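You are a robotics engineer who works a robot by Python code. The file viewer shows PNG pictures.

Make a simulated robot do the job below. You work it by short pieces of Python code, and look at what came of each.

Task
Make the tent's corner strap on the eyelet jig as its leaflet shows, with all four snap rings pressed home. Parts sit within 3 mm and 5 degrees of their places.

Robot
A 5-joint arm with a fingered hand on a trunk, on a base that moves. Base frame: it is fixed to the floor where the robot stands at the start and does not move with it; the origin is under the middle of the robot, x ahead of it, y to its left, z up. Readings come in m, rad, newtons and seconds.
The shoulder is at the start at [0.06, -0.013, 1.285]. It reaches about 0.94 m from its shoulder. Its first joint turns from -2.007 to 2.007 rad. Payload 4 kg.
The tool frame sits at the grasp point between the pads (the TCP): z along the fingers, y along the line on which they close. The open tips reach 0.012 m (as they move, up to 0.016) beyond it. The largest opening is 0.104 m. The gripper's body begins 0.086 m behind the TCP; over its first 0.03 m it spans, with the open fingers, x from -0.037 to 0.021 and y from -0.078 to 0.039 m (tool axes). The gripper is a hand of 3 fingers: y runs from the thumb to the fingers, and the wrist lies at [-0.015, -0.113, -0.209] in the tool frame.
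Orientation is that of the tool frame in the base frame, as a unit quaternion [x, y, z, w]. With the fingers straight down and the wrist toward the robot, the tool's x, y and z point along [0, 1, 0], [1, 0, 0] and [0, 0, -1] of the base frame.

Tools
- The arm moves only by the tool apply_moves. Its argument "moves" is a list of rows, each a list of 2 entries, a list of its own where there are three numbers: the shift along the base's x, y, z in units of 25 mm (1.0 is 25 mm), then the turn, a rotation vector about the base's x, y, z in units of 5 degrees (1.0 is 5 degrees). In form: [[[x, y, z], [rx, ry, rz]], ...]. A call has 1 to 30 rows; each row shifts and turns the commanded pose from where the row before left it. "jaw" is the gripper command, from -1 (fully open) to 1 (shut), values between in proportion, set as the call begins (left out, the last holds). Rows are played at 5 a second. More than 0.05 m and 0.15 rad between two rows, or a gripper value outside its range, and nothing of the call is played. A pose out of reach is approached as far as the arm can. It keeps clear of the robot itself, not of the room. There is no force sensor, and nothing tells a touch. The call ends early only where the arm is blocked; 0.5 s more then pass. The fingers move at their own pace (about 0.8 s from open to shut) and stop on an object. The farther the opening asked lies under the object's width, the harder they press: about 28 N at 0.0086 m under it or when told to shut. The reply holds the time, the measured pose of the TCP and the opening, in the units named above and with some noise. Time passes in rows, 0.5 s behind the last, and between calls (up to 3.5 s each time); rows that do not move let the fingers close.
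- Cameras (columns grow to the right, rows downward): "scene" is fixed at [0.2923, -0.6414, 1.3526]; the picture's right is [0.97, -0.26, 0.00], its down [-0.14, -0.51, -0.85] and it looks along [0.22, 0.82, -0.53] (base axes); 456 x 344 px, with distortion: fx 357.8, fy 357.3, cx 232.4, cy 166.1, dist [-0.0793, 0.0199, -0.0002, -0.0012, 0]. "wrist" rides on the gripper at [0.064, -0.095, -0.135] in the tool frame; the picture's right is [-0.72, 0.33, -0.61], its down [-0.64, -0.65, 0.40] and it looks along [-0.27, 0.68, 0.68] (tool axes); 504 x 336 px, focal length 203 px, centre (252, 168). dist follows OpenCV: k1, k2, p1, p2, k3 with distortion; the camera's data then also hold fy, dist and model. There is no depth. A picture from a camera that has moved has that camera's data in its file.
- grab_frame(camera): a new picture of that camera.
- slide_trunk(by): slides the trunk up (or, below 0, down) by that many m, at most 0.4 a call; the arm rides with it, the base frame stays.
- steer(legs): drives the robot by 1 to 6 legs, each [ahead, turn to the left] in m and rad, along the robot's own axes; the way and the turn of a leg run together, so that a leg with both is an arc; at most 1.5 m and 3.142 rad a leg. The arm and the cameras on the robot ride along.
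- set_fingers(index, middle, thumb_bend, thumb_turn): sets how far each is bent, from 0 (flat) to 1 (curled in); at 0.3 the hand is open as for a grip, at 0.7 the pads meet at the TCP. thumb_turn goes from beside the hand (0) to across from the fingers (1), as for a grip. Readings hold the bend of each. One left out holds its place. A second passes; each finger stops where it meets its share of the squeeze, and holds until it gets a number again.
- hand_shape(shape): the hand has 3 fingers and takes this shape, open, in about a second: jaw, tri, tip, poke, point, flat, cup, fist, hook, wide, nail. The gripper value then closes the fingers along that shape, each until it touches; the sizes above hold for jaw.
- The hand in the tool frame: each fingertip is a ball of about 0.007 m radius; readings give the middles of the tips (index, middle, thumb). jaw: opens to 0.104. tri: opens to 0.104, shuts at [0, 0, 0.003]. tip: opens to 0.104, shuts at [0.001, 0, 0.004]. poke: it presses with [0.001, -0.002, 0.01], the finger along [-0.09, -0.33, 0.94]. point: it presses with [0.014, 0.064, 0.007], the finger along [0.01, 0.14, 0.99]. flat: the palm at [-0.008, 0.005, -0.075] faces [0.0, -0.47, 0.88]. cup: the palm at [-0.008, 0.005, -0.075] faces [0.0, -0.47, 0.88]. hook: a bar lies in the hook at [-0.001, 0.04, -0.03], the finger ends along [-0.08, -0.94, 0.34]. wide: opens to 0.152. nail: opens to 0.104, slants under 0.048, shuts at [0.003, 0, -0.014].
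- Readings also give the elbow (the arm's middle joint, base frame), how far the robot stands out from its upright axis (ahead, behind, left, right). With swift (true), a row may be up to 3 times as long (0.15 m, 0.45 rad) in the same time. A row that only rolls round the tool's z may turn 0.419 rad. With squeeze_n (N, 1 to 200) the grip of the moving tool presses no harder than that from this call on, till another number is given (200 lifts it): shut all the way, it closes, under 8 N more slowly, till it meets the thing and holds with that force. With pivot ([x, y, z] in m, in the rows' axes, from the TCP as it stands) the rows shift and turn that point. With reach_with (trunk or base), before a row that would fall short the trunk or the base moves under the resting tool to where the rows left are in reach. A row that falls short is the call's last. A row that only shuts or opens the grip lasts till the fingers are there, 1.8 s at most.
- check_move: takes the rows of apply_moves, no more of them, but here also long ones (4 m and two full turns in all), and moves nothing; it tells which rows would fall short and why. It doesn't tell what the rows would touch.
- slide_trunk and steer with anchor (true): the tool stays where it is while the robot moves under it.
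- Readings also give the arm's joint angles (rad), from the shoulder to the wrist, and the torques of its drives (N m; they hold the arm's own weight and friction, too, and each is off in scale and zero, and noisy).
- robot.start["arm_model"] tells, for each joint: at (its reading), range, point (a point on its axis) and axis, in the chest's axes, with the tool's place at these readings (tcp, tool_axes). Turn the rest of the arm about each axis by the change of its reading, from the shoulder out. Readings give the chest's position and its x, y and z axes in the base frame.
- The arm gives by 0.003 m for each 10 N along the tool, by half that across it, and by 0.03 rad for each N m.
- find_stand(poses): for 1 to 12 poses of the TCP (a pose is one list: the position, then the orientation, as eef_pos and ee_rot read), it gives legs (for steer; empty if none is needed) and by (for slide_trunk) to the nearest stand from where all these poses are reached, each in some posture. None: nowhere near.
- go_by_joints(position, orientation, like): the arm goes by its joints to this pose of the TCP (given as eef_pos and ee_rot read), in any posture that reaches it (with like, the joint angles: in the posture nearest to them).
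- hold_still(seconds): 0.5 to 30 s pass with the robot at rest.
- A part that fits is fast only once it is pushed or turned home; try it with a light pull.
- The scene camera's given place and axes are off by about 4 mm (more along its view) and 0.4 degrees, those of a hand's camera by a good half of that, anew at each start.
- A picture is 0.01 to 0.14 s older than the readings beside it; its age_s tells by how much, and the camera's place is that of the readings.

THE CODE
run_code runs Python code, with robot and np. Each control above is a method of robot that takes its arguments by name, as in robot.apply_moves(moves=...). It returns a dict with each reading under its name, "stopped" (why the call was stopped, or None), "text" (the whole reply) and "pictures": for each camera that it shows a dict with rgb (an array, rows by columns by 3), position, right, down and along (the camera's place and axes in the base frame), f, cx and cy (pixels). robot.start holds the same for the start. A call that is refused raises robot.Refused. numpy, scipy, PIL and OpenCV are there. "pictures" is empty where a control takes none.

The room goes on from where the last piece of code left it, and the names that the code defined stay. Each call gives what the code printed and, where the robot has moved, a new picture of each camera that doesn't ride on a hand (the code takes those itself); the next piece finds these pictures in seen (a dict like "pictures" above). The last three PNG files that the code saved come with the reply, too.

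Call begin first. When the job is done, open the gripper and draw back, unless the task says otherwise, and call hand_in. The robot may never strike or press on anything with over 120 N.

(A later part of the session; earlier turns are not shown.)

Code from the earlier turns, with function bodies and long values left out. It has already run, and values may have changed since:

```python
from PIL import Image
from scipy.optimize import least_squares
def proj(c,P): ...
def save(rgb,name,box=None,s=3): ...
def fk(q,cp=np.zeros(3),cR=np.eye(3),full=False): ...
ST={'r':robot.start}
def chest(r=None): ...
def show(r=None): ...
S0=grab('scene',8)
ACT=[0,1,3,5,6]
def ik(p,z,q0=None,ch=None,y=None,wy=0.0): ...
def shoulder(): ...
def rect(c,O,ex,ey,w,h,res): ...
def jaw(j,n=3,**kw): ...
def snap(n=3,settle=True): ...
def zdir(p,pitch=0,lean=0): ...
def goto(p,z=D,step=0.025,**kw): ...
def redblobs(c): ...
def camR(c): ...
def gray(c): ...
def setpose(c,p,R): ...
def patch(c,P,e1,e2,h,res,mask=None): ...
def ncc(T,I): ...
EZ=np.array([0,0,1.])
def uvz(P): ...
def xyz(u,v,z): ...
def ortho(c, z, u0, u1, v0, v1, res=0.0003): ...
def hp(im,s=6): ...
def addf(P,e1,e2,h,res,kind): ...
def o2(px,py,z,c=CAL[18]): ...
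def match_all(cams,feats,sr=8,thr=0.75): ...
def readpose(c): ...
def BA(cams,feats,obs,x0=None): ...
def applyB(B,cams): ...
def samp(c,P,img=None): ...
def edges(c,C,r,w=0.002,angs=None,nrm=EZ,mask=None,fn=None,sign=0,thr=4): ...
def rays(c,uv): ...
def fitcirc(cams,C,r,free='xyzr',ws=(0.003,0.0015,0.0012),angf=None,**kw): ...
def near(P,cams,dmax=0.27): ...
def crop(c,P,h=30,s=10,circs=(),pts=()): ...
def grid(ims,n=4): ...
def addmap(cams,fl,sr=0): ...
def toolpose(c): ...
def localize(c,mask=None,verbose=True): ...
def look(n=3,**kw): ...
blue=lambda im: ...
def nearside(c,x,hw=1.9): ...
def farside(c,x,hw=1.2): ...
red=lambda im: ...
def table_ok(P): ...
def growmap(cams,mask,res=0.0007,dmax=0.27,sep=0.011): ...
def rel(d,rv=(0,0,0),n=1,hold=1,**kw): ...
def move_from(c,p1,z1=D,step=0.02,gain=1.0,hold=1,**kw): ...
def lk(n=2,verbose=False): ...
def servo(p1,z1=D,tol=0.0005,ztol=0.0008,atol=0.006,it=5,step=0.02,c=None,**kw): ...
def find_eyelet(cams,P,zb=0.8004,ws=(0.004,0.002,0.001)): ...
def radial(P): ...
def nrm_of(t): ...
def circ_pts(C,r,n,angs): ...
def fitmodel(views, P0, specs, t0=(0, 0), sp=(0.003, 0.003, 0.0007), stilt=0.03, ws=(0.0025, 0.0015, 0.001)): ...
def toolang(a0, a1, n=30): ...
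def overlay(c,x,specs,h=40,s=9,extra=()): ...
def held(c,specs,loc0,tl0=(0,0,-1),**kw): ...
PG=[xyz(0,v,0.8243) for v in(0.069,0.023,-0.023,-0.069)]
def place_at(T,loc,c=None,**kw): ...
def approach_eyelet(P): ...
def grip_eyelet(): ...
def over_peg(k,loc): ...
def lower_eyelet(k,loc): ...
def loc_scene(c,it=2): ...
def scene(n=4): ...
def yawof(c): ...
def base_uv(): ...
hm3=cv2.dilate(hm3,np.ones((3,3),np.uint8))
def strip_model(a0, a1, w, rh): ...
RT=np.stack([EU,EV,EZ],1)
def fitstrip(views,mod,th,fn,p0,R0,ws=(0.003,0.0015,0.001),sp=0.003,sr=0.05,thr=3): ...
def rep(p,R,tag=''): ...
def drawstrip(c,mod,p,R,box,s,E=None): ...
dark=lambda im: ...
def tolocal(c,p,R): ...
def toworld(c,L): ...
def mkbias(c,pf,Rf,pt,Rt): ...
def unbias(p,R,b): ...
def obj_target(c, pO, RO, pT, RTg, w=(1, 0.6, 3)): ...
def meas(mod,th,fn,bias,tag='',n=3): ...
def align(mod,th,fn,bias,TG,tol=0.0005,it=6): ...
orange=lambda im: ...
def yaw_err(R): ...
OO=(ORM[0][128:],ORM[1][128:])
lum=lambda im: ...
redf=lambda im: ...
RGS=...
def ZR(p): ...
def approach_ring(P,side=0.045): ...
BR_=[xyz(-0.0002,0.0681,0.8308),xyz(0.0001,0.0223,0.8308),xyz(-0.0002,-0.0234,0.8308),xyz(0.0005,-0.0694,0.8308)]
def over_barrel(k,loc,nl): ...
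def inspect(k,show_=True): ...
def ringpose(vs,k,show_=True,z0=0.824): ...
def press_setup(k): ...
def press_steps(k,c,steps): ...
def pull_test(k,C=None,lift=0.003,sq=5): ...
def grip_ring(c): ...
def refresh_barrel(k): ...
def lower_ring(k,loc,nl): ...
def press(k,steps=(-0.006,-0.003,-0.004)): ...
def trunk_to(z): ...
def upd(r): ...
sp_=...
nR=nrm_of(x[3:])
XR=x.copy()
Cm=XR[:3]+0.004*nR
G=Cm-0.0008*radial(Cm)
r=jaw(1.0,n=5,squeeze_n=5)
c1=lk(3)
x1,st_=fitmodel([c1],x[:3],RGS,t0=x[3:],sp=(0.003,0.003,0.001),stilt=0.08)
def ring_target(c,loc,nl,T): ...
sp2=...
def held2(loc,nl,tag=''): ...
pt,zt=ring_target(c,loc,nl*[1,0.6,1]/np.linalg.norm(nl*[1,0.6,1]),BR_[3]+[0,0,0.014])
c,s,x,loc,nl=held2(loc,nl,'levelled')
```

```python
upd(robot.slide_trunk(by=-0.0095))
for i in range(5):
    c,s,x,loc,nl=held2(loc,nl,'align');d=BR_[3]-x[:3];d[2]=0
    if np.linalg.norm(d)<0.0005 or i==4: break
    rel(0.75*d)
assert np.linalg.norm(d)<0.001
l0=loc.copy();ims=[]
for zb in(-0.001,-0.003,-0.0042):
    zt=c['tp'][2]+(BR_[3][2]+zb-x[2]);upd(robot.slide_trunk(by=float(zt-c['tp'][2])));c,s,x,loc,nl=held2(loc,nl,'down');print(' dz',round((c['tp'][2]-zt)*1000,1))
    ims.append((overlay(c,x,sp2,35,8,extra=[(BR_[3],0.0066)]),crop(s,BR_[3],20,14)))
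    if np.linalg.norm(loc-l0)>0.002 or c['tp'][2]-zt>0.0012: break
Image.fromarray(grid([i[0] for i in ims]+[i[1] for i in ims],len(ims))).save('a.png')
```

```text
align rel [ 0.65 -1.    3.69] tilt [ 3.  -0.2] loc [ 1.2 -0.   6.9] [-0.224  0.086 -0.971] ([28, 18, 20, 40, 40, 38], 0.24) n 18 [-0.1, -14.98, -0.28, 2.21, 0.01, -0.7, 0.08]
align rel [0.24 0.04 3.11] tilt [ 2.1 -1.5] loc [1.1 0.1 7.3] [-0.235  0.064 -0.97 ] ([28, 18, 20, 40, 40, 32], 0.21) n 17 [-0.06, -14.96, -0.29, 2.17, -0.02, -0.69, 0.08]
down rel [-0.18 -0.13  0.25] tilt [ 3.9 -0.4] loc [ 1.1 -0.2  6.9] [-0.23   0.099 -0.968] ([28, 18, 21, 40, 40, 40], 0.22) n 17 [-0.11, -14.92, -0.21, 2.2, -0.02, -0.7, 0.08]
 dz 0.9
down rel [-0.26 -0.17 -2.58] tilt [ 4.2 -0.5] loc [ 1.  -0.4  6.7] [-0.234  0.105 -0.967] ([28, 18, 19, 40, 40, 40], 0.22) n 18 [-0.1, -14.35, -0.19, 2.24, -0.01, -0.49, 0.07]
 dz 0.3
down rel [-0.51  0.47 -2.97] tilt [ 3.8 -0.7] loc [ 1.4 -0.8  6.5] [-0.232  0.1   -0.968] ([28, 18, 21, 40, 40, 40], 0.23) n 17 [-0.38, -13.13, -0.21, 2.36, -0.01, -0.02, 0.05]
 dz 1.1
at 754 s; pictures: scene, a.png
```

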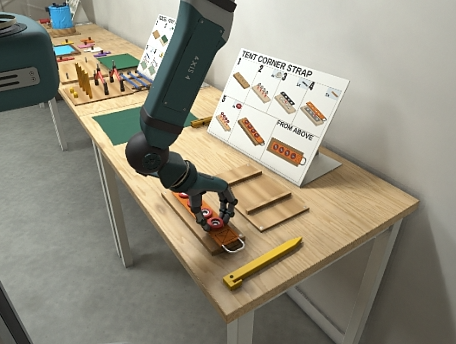

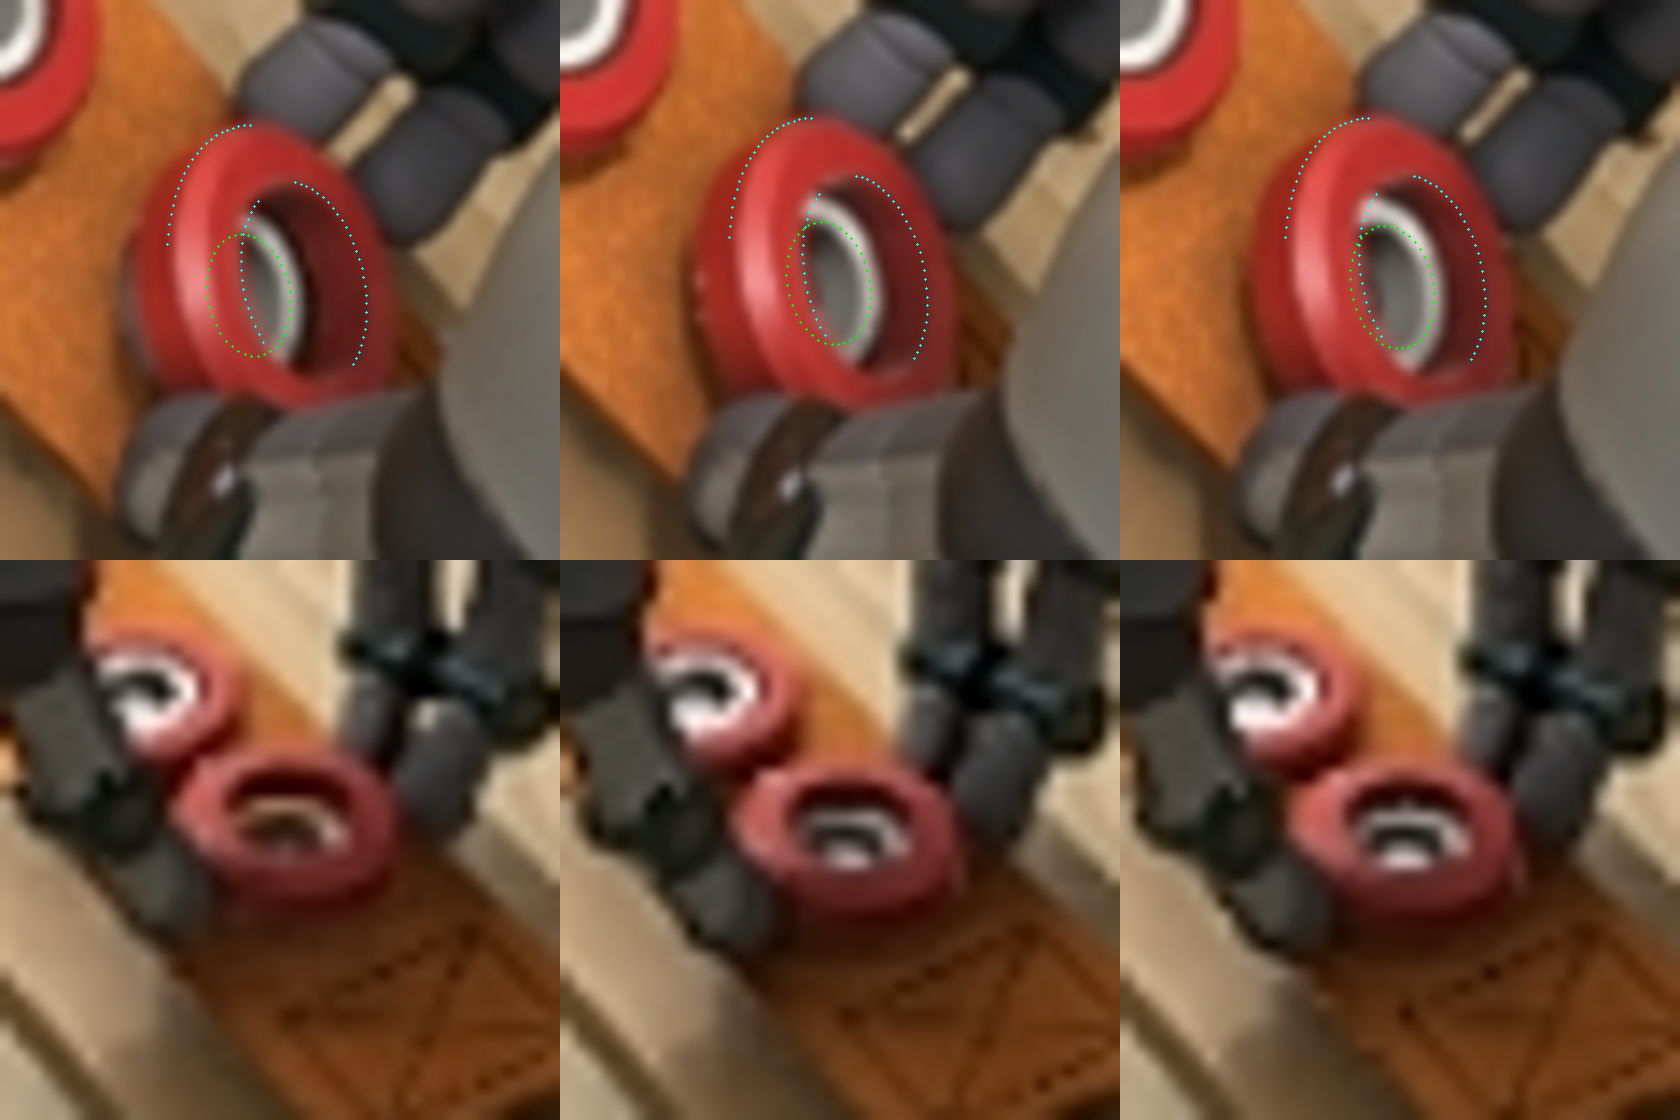

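```python
upd(robot.slide_trunk(by=0.0012));jaw(0.1,n=5);rel([0,0,0.035],n=4)
vs,xr=inspect(3)
goto(xyz(0.02,0.0,0.90));s=scene();save(s['rgb'],'b.png',(160,170,260,260),10)
```

```text
ring 3 bottom [  0.36 -70.06 821.06] [-6.8  0.2] 0.13 | [  0.67 -70.29 820.41] [-7.9  2.7] 0.21 | bore [  1.02 -70.18 829.28]
at 766 s; pictures: scene, a.png, b.png
```

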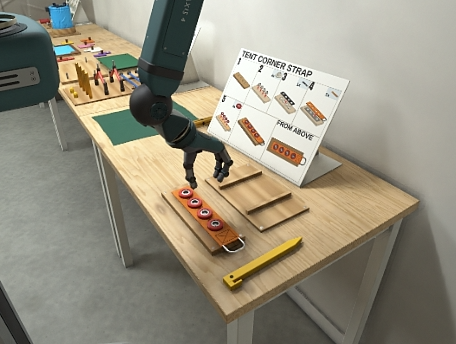

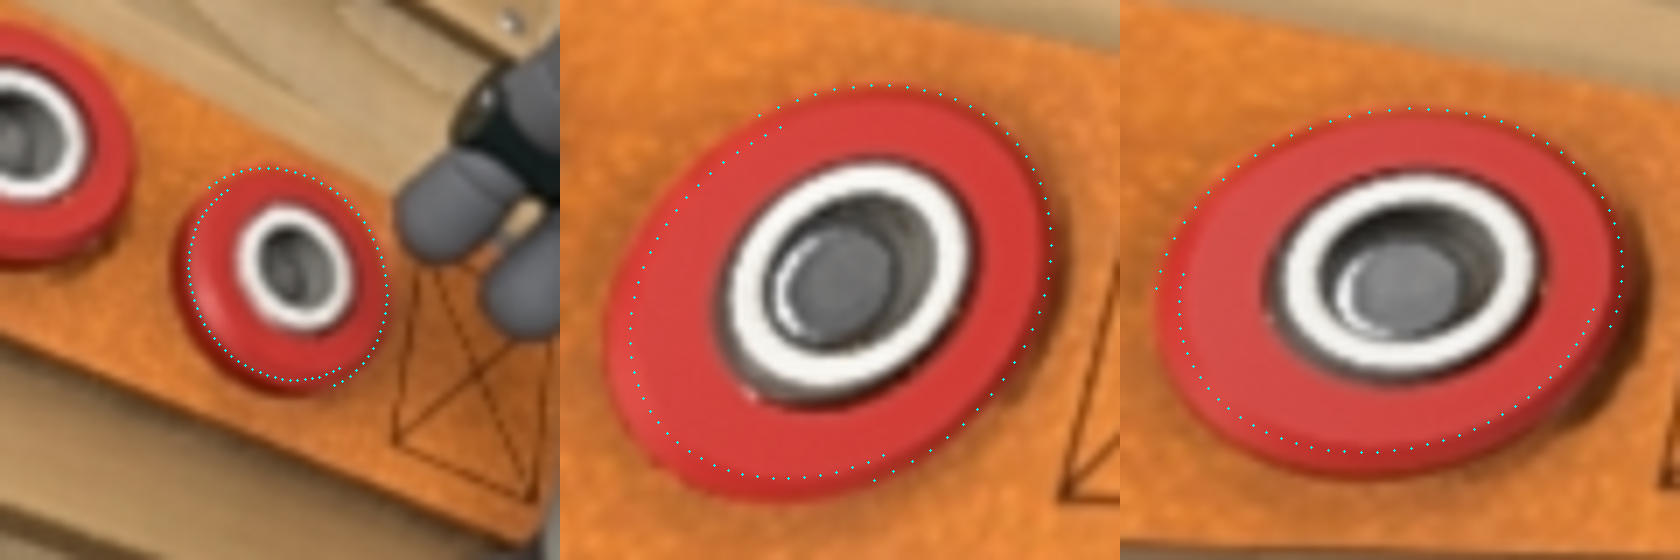

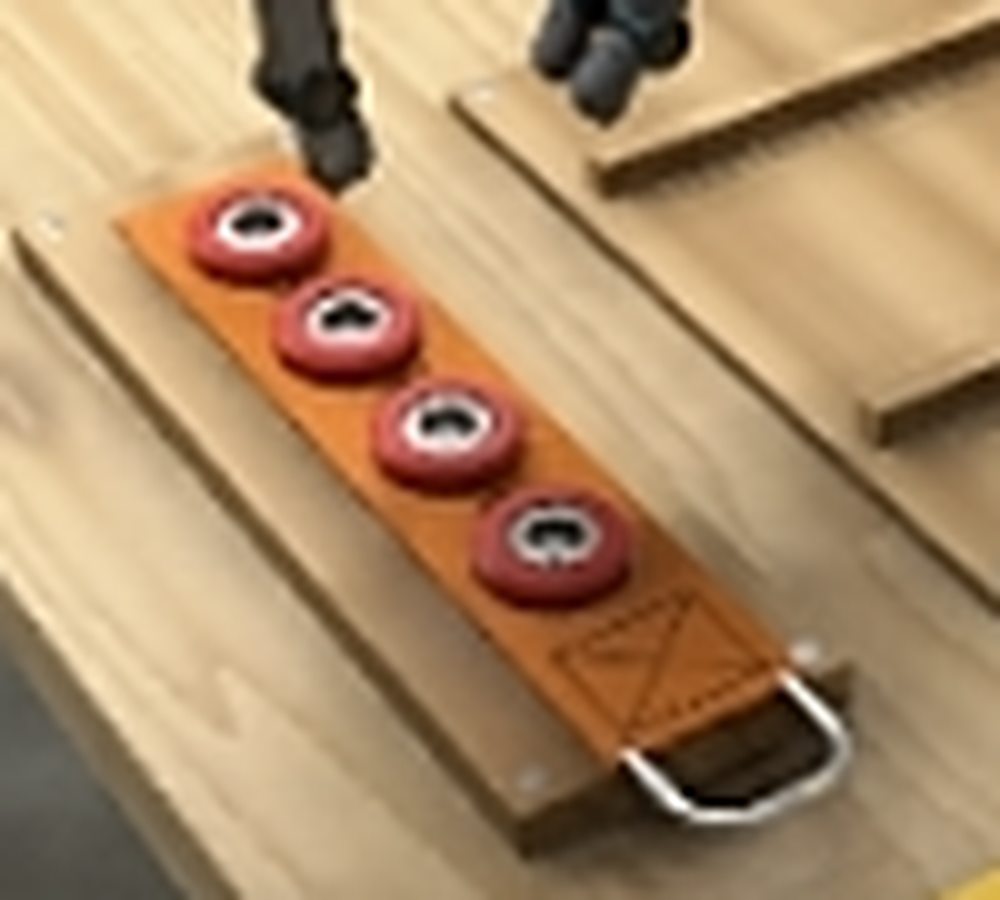

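```python
show();press(3)
vs,xr=inspect(3)
```

```text
t 766.2 p [0.4144 0.022  0.8997] z [-0.0028 -0.0004 -1.    ] y [ 0.9512  0.3087 -0.0028] open 0.047 q [0.073, 1.203, 0.0, 2.316, 0.0, -1.019, 0.0] base [0.0312, -0.1202, 0.388] chz 1.3649
0.0108 [[0.0091, 0.0132, 0.0039], [-0.0096, 0.013, 0.0041], [-0.0003, -0.0141, 0.0028]]
 servo it 3 err [0.51 0.12 0.05] ang 0.0028 n 16 sd [0.05 0.07 0.14]
cmd 839.4 z 842.5 lag 3.0 uv [-1.4  0.5] dT [ 3.55  0.24  1.17 -0.12] F~10.7 [[0.0073, 0.0131, 0.0046], [-0.0096, 0.013, 0.0041], [0.0003, -0.0144, 0.0025]] [ 0.014  0.003 -1.   ]
cmd 836.4 z 842.0 lag 5.5 uv [-2.   0.9] dT [ 4.6  -0.63  1.56 -0.22] F~13.9 [[0.0081, 0.0121, 0.0029], [-0.0096, 0.013, 0.0041], [-0.0003, -0.013, 0.0028]] [ 0.013  0.003 -1.   ]
cmd 832.4 z 841.3 lag 8.9 uv [-1.3  1.1] dT [ 7.95 -0.94  2.77 -0.29] F~23.8 [[0.0085, 0.0106, 0.0035], [-0.0087, 0.0097, 0.0015], [-0.0003, -0.0072, 0.0015]] [ 0.017  0.007 -1.   ]
ring 3 bottom [  0.94 -69.85 821.72] [-5.4 -2.5] 0.15 | [  1.3  -70.14 820.91] [-7.5  1.2] 0.2 | bore [  0.99 -70.26 829.29]
at 785 s; pictures: scene, b.png, a.png
```

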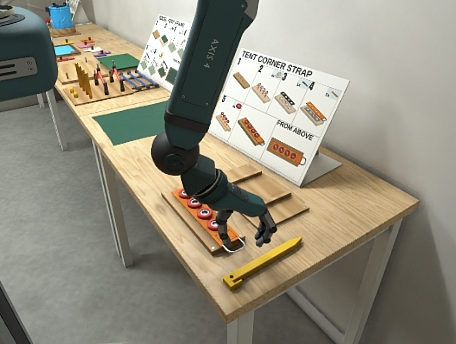

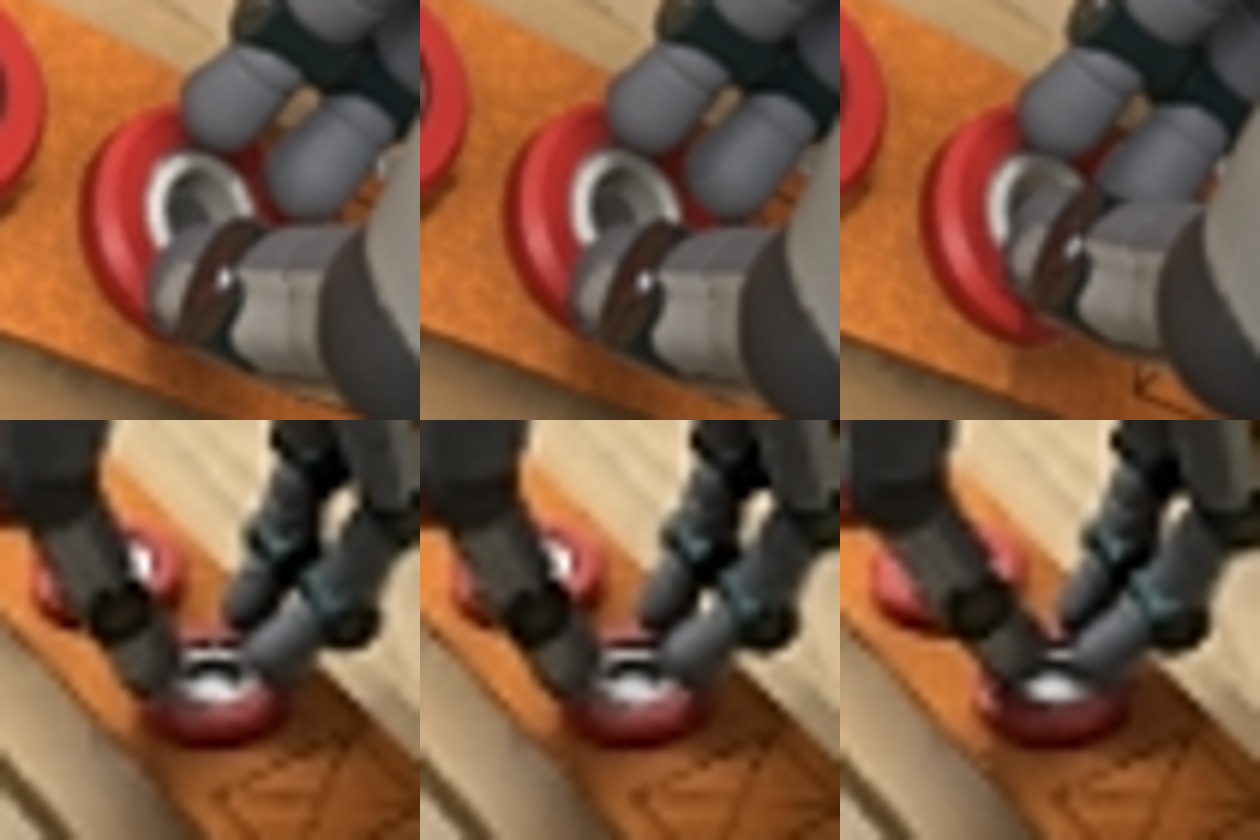

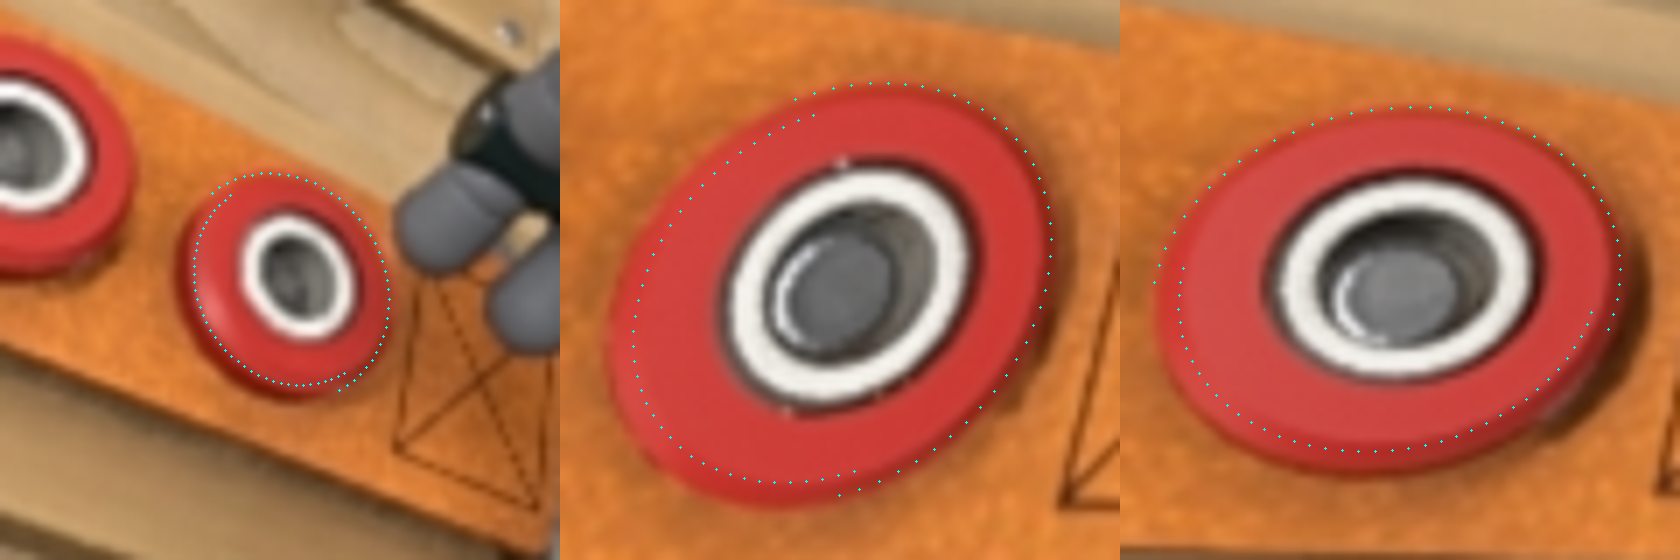

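```python
PT3=pull_test(3,xyz(0.0009,-0.0701,0.8308),0.004)
```

```text
servo it 4 err [ 0.8   0.46 -0.2 ] ang 0.0021 n 12 sd [0.05 0.07 0.16]
0.0313
z 834.2 [-0.11, -15.43, -0.29, 2.23, 0.0, -0.69, 0.09] 0.0305
z 838.2 [0.06, -15.39, -0.17, 1.95, -0.02, -0.73, 0.06] 0.0298
z 834.4 [-0.14, -15.09, -0.24, 2.23, -0.02, -0.66, 0.07] 0.0299
at 804 s; pictures: scene, a.png
```

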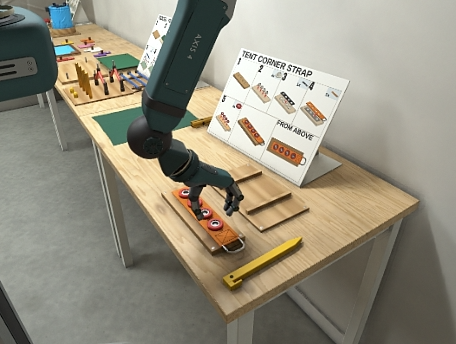

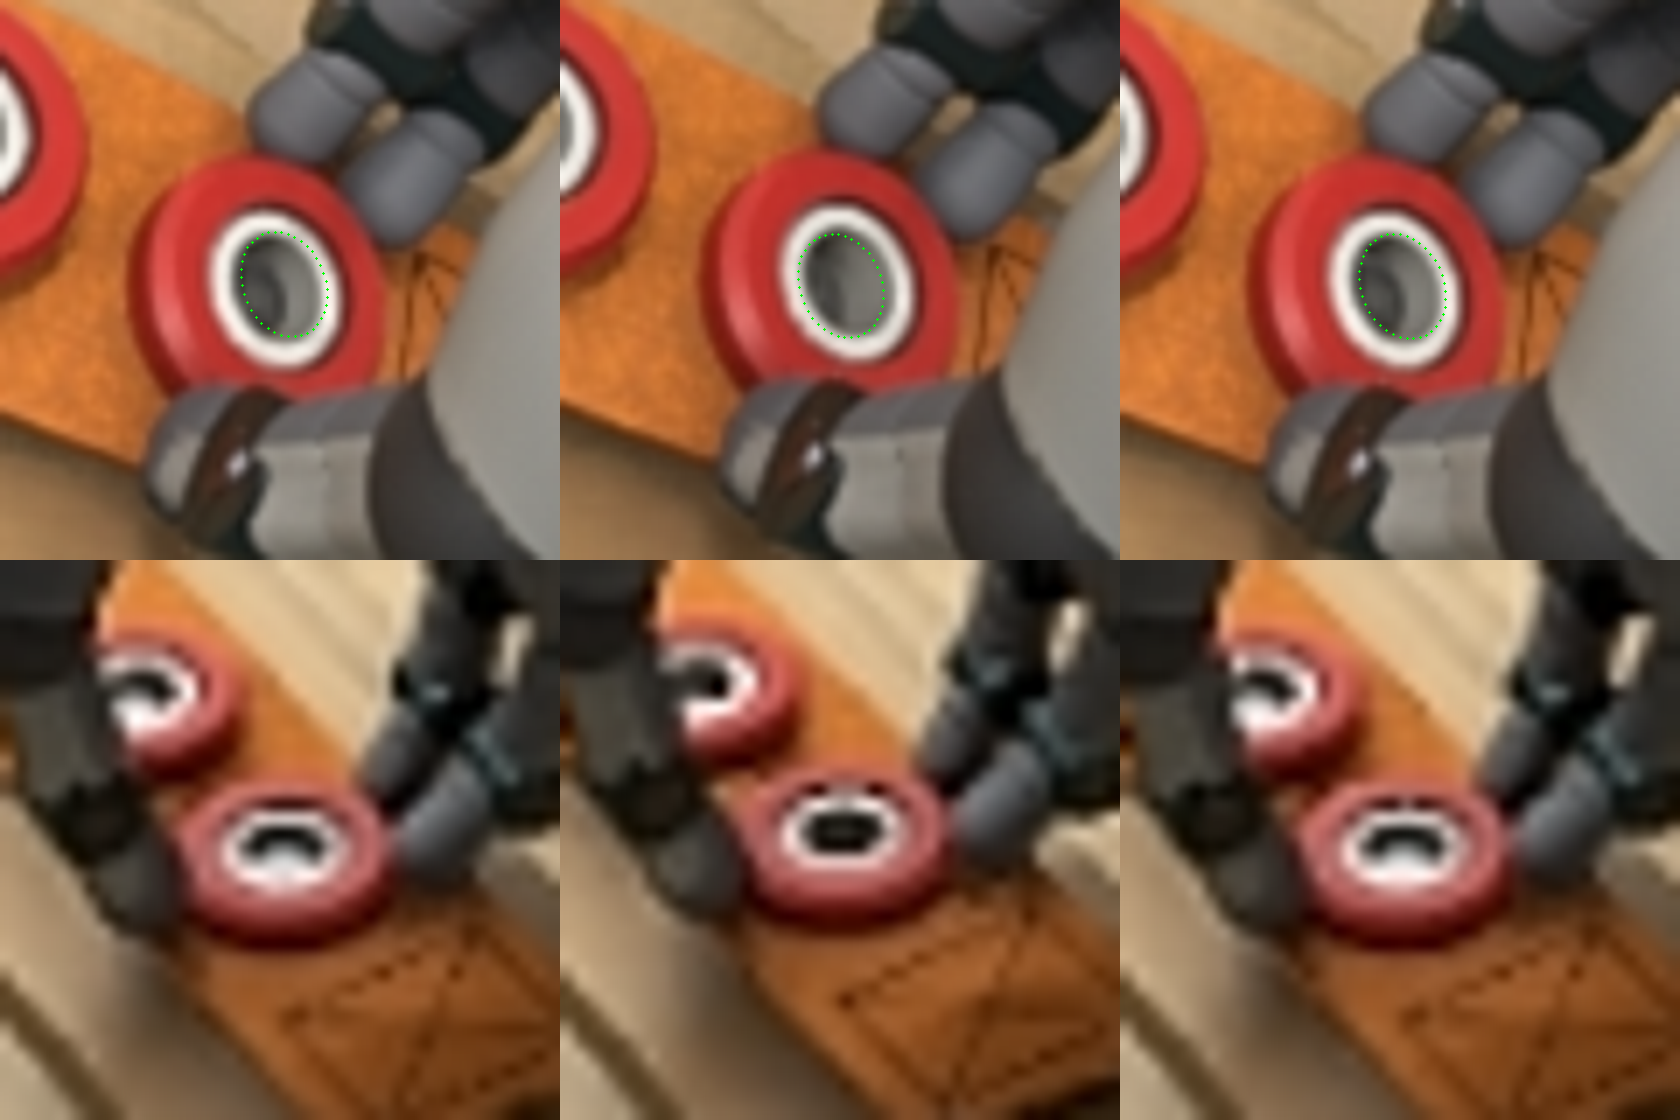

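```python
FV=[]
for (u,v,z),pi,le in[((0.0,-0.08,0.885),0,0),((0.04,-0.14,0.90),0,0),((0.07,-0.07,0.90),-0.2,0),((0.06,0.0,0.885),0,0),((-0.03,-0.04,0.88),0.1,0),((0.0,0.03,0.90),0,0)]:
    p=xyz(u,v,z);goto(p,zdir(p,pi,le));FV.append(lk(3))
goto(xyz(0.03,0.18,0.93));s=scene(8)
spf=[(0.0056,0.018,lambda c,x:farside(c,x,1.5),dict(fn=redf,sign=-1,mask=None)),(0.0076,0.0108,lambda c,x:np.linspace(0,6.28,40),dict(fn=redf,sign=1,wmax=0.0012))]
def clear(c,T):
    uv=proj(c,circ_pts(T,0.021,EZ,np.linspace(0,6.28,16)))
    return uv.min()>3 and uv[:,0].max()<500 and uv[:,1].max()<332 and not hm3[uv[:,1].astype(int),uv[:,0].astype(int)].any()
for k in range(4):
    vv=[c for c in FV if clear(c,BR_[k])]
    b,st_=fitcirc(vv,BR_[k],0.0066,free='xyz',sign=1,ws=(0.0015,0.001))
    x,st2=fitmodel(vv+[s],[*BR_[k][:2],0.8222],spf,sp=(0.002,0.002,0.003),stilt=0.1,ws=(0.002,0.001,0.001))
    print(k,len(vv),'bore-peg',np.round(uvz(b[:3])*1000-uvz(PG[k])*1000,1),'ring',np.round(uvz(x[:3])*1000-uvz(PG[k]*[1,1,0])*1000,1),'tilt',np.round(np.degrees(x[3:]),1),st2[1])
p,R,E,e=fitstrip([(c,hm3,1) for c in FV[:3]]+[(s,None,0.6)],OO,0.002,orange,xyz(0,0,0.822),RT,ws=(0.002,0.0012,0.001));rep(p,R,'orange')
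Image.fromarray(ortho(FV[2],0.828,-0.055,0.055,-0.17,0.14,0.0002)).save('a.png')
save(FV[4]['rgb'],'b.png',(0,60,340,300),4);save(s['rgb'],'c.png',(150,160,320,300),7)
```

```text
0 3 bore-peg [ 0.3 -0.6  6.4] ring [  0.6  -0.3 822.9] tilt [ 0.5 -2. ] 0.17
1 4 bore-peg [ 0.7 -0.3  5.7] ring [  0.6   0.2 822.8] tilt [ 0.5 -3. ] 0.18
2 4 bore-peg [ 0.3 -0.8  6.2] ring [  0.7  -0.5 823. ] tilt [ 0.4 -3. ] 0.18
3 2 bore-peg [ 0.3 -0.5  7.2] ring [  0.3  -0.4 822.9] tilt [ 0.4 -3. ] 0.18
orange uvz [  0.88   0.59 823.42] rot u,v,z deg [0.02 1.17 0.09]
at 815 s; pictures: scene, a.png, b.png, c.png
```

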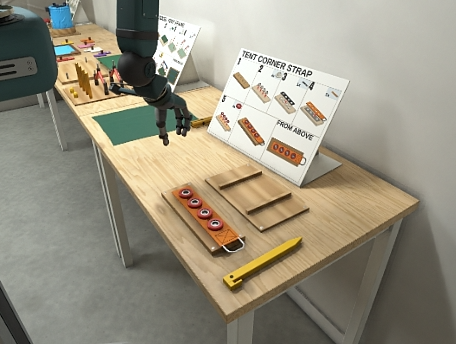

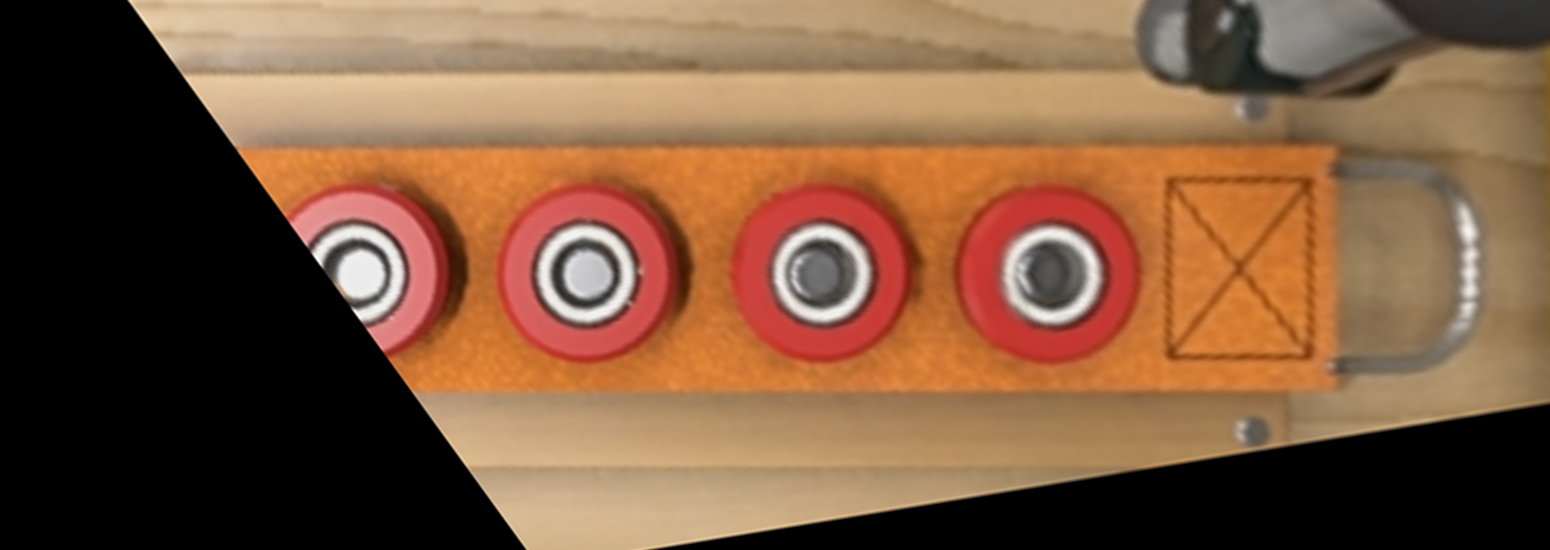

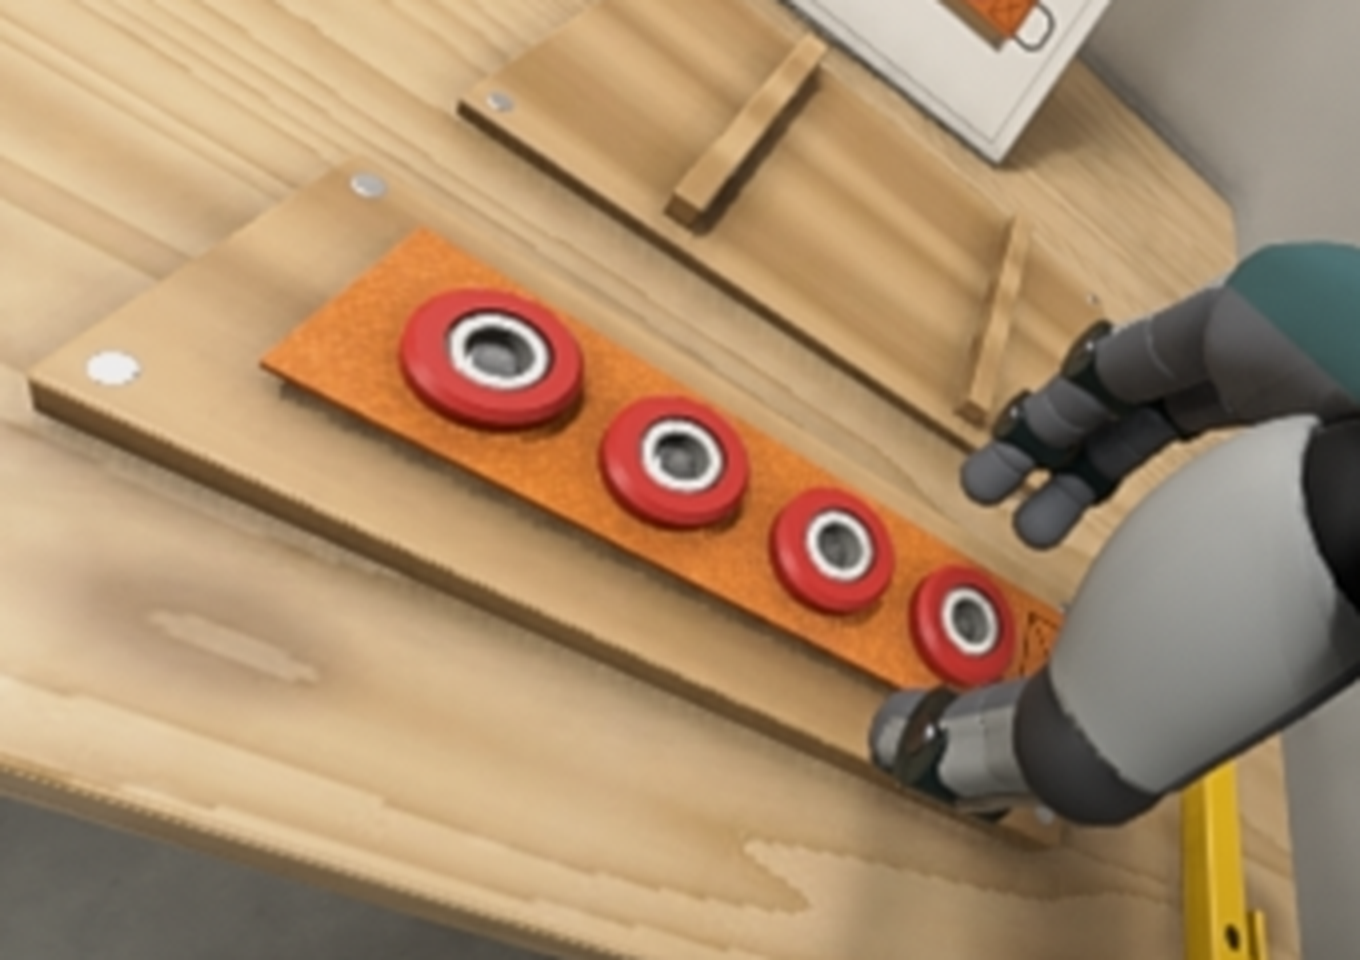

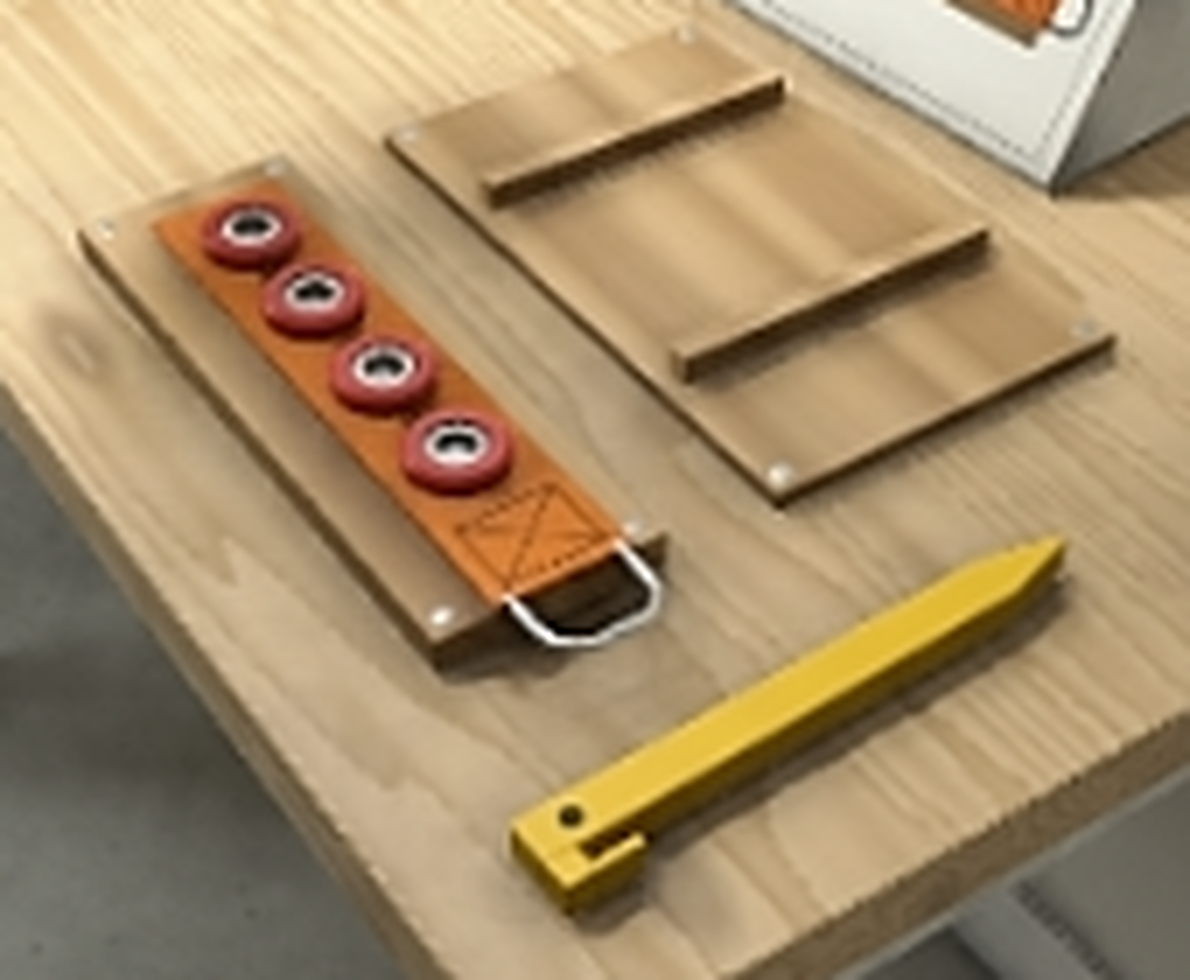

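```python
jaw(-1,n=5,squeeze_n=200)
goto(xyz(0.02,0.25,0.98))
upd(robot.steer(legs=[[-0.12,0]]));upd(robot.hold_still(seconds=2));show()
s=scene(8);save(np.hstack([S0['rgb'],s['rgb']]),'a.png',s=2)
```

```text
t 826.2 p [0.2163 0.2082 0.9778] z [ 0.0044  0.0007 -1.    ] y [0.5909 0.8068 0.0031] open 0.0972 q [-0.55, 0.949, 0.0, 2.244, 0.0, -0.7, -0.002] base [-0.0795, -0.1719, 0.386] chz 1.3757
at 826 s; pictures: scene, a.png
```

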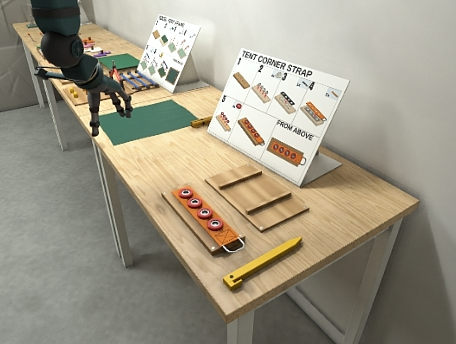

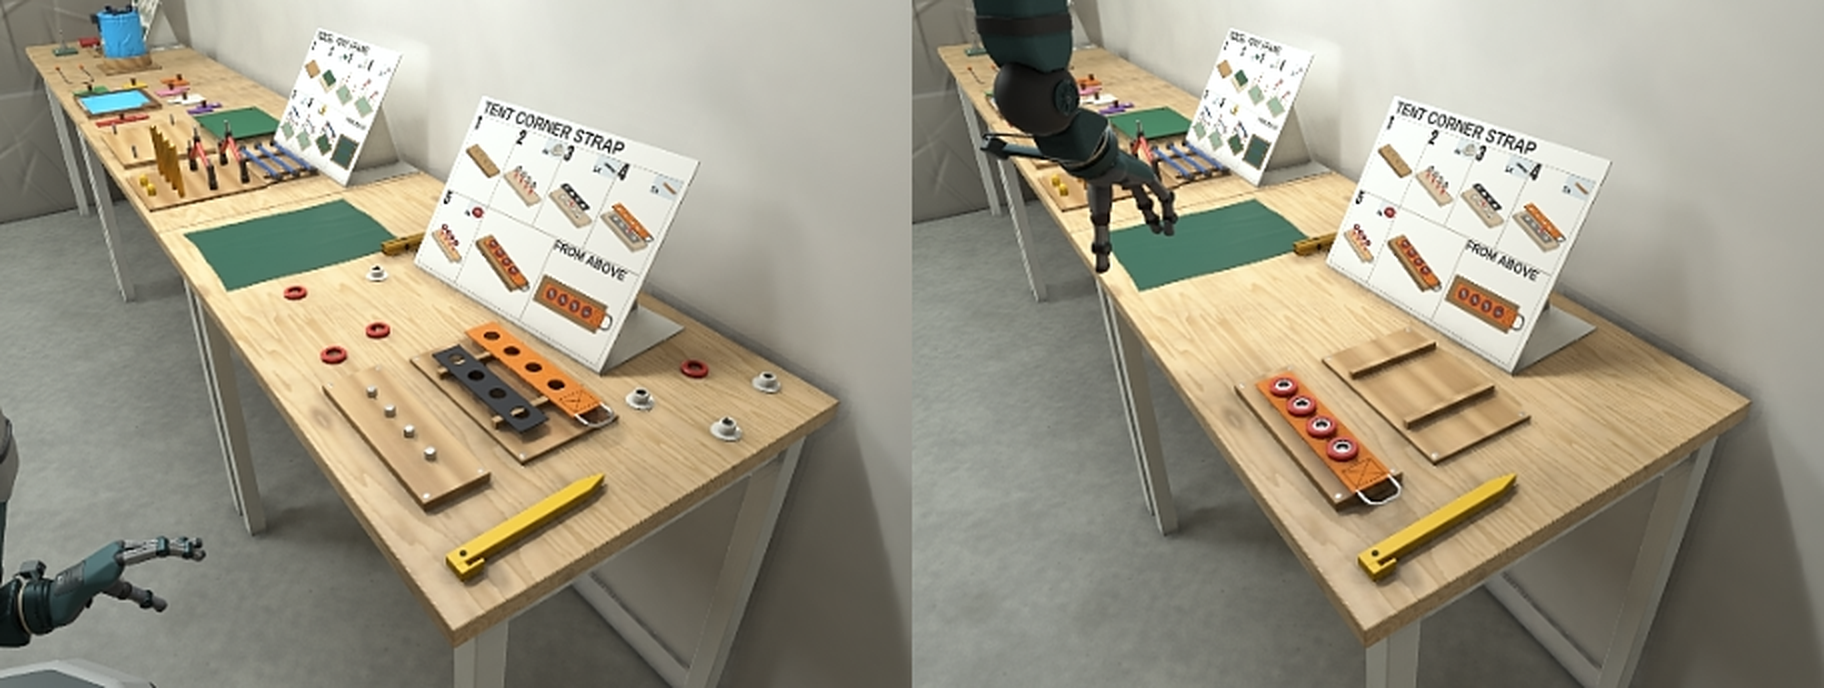

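Request:
hand_in()

```text
Handed in.
```

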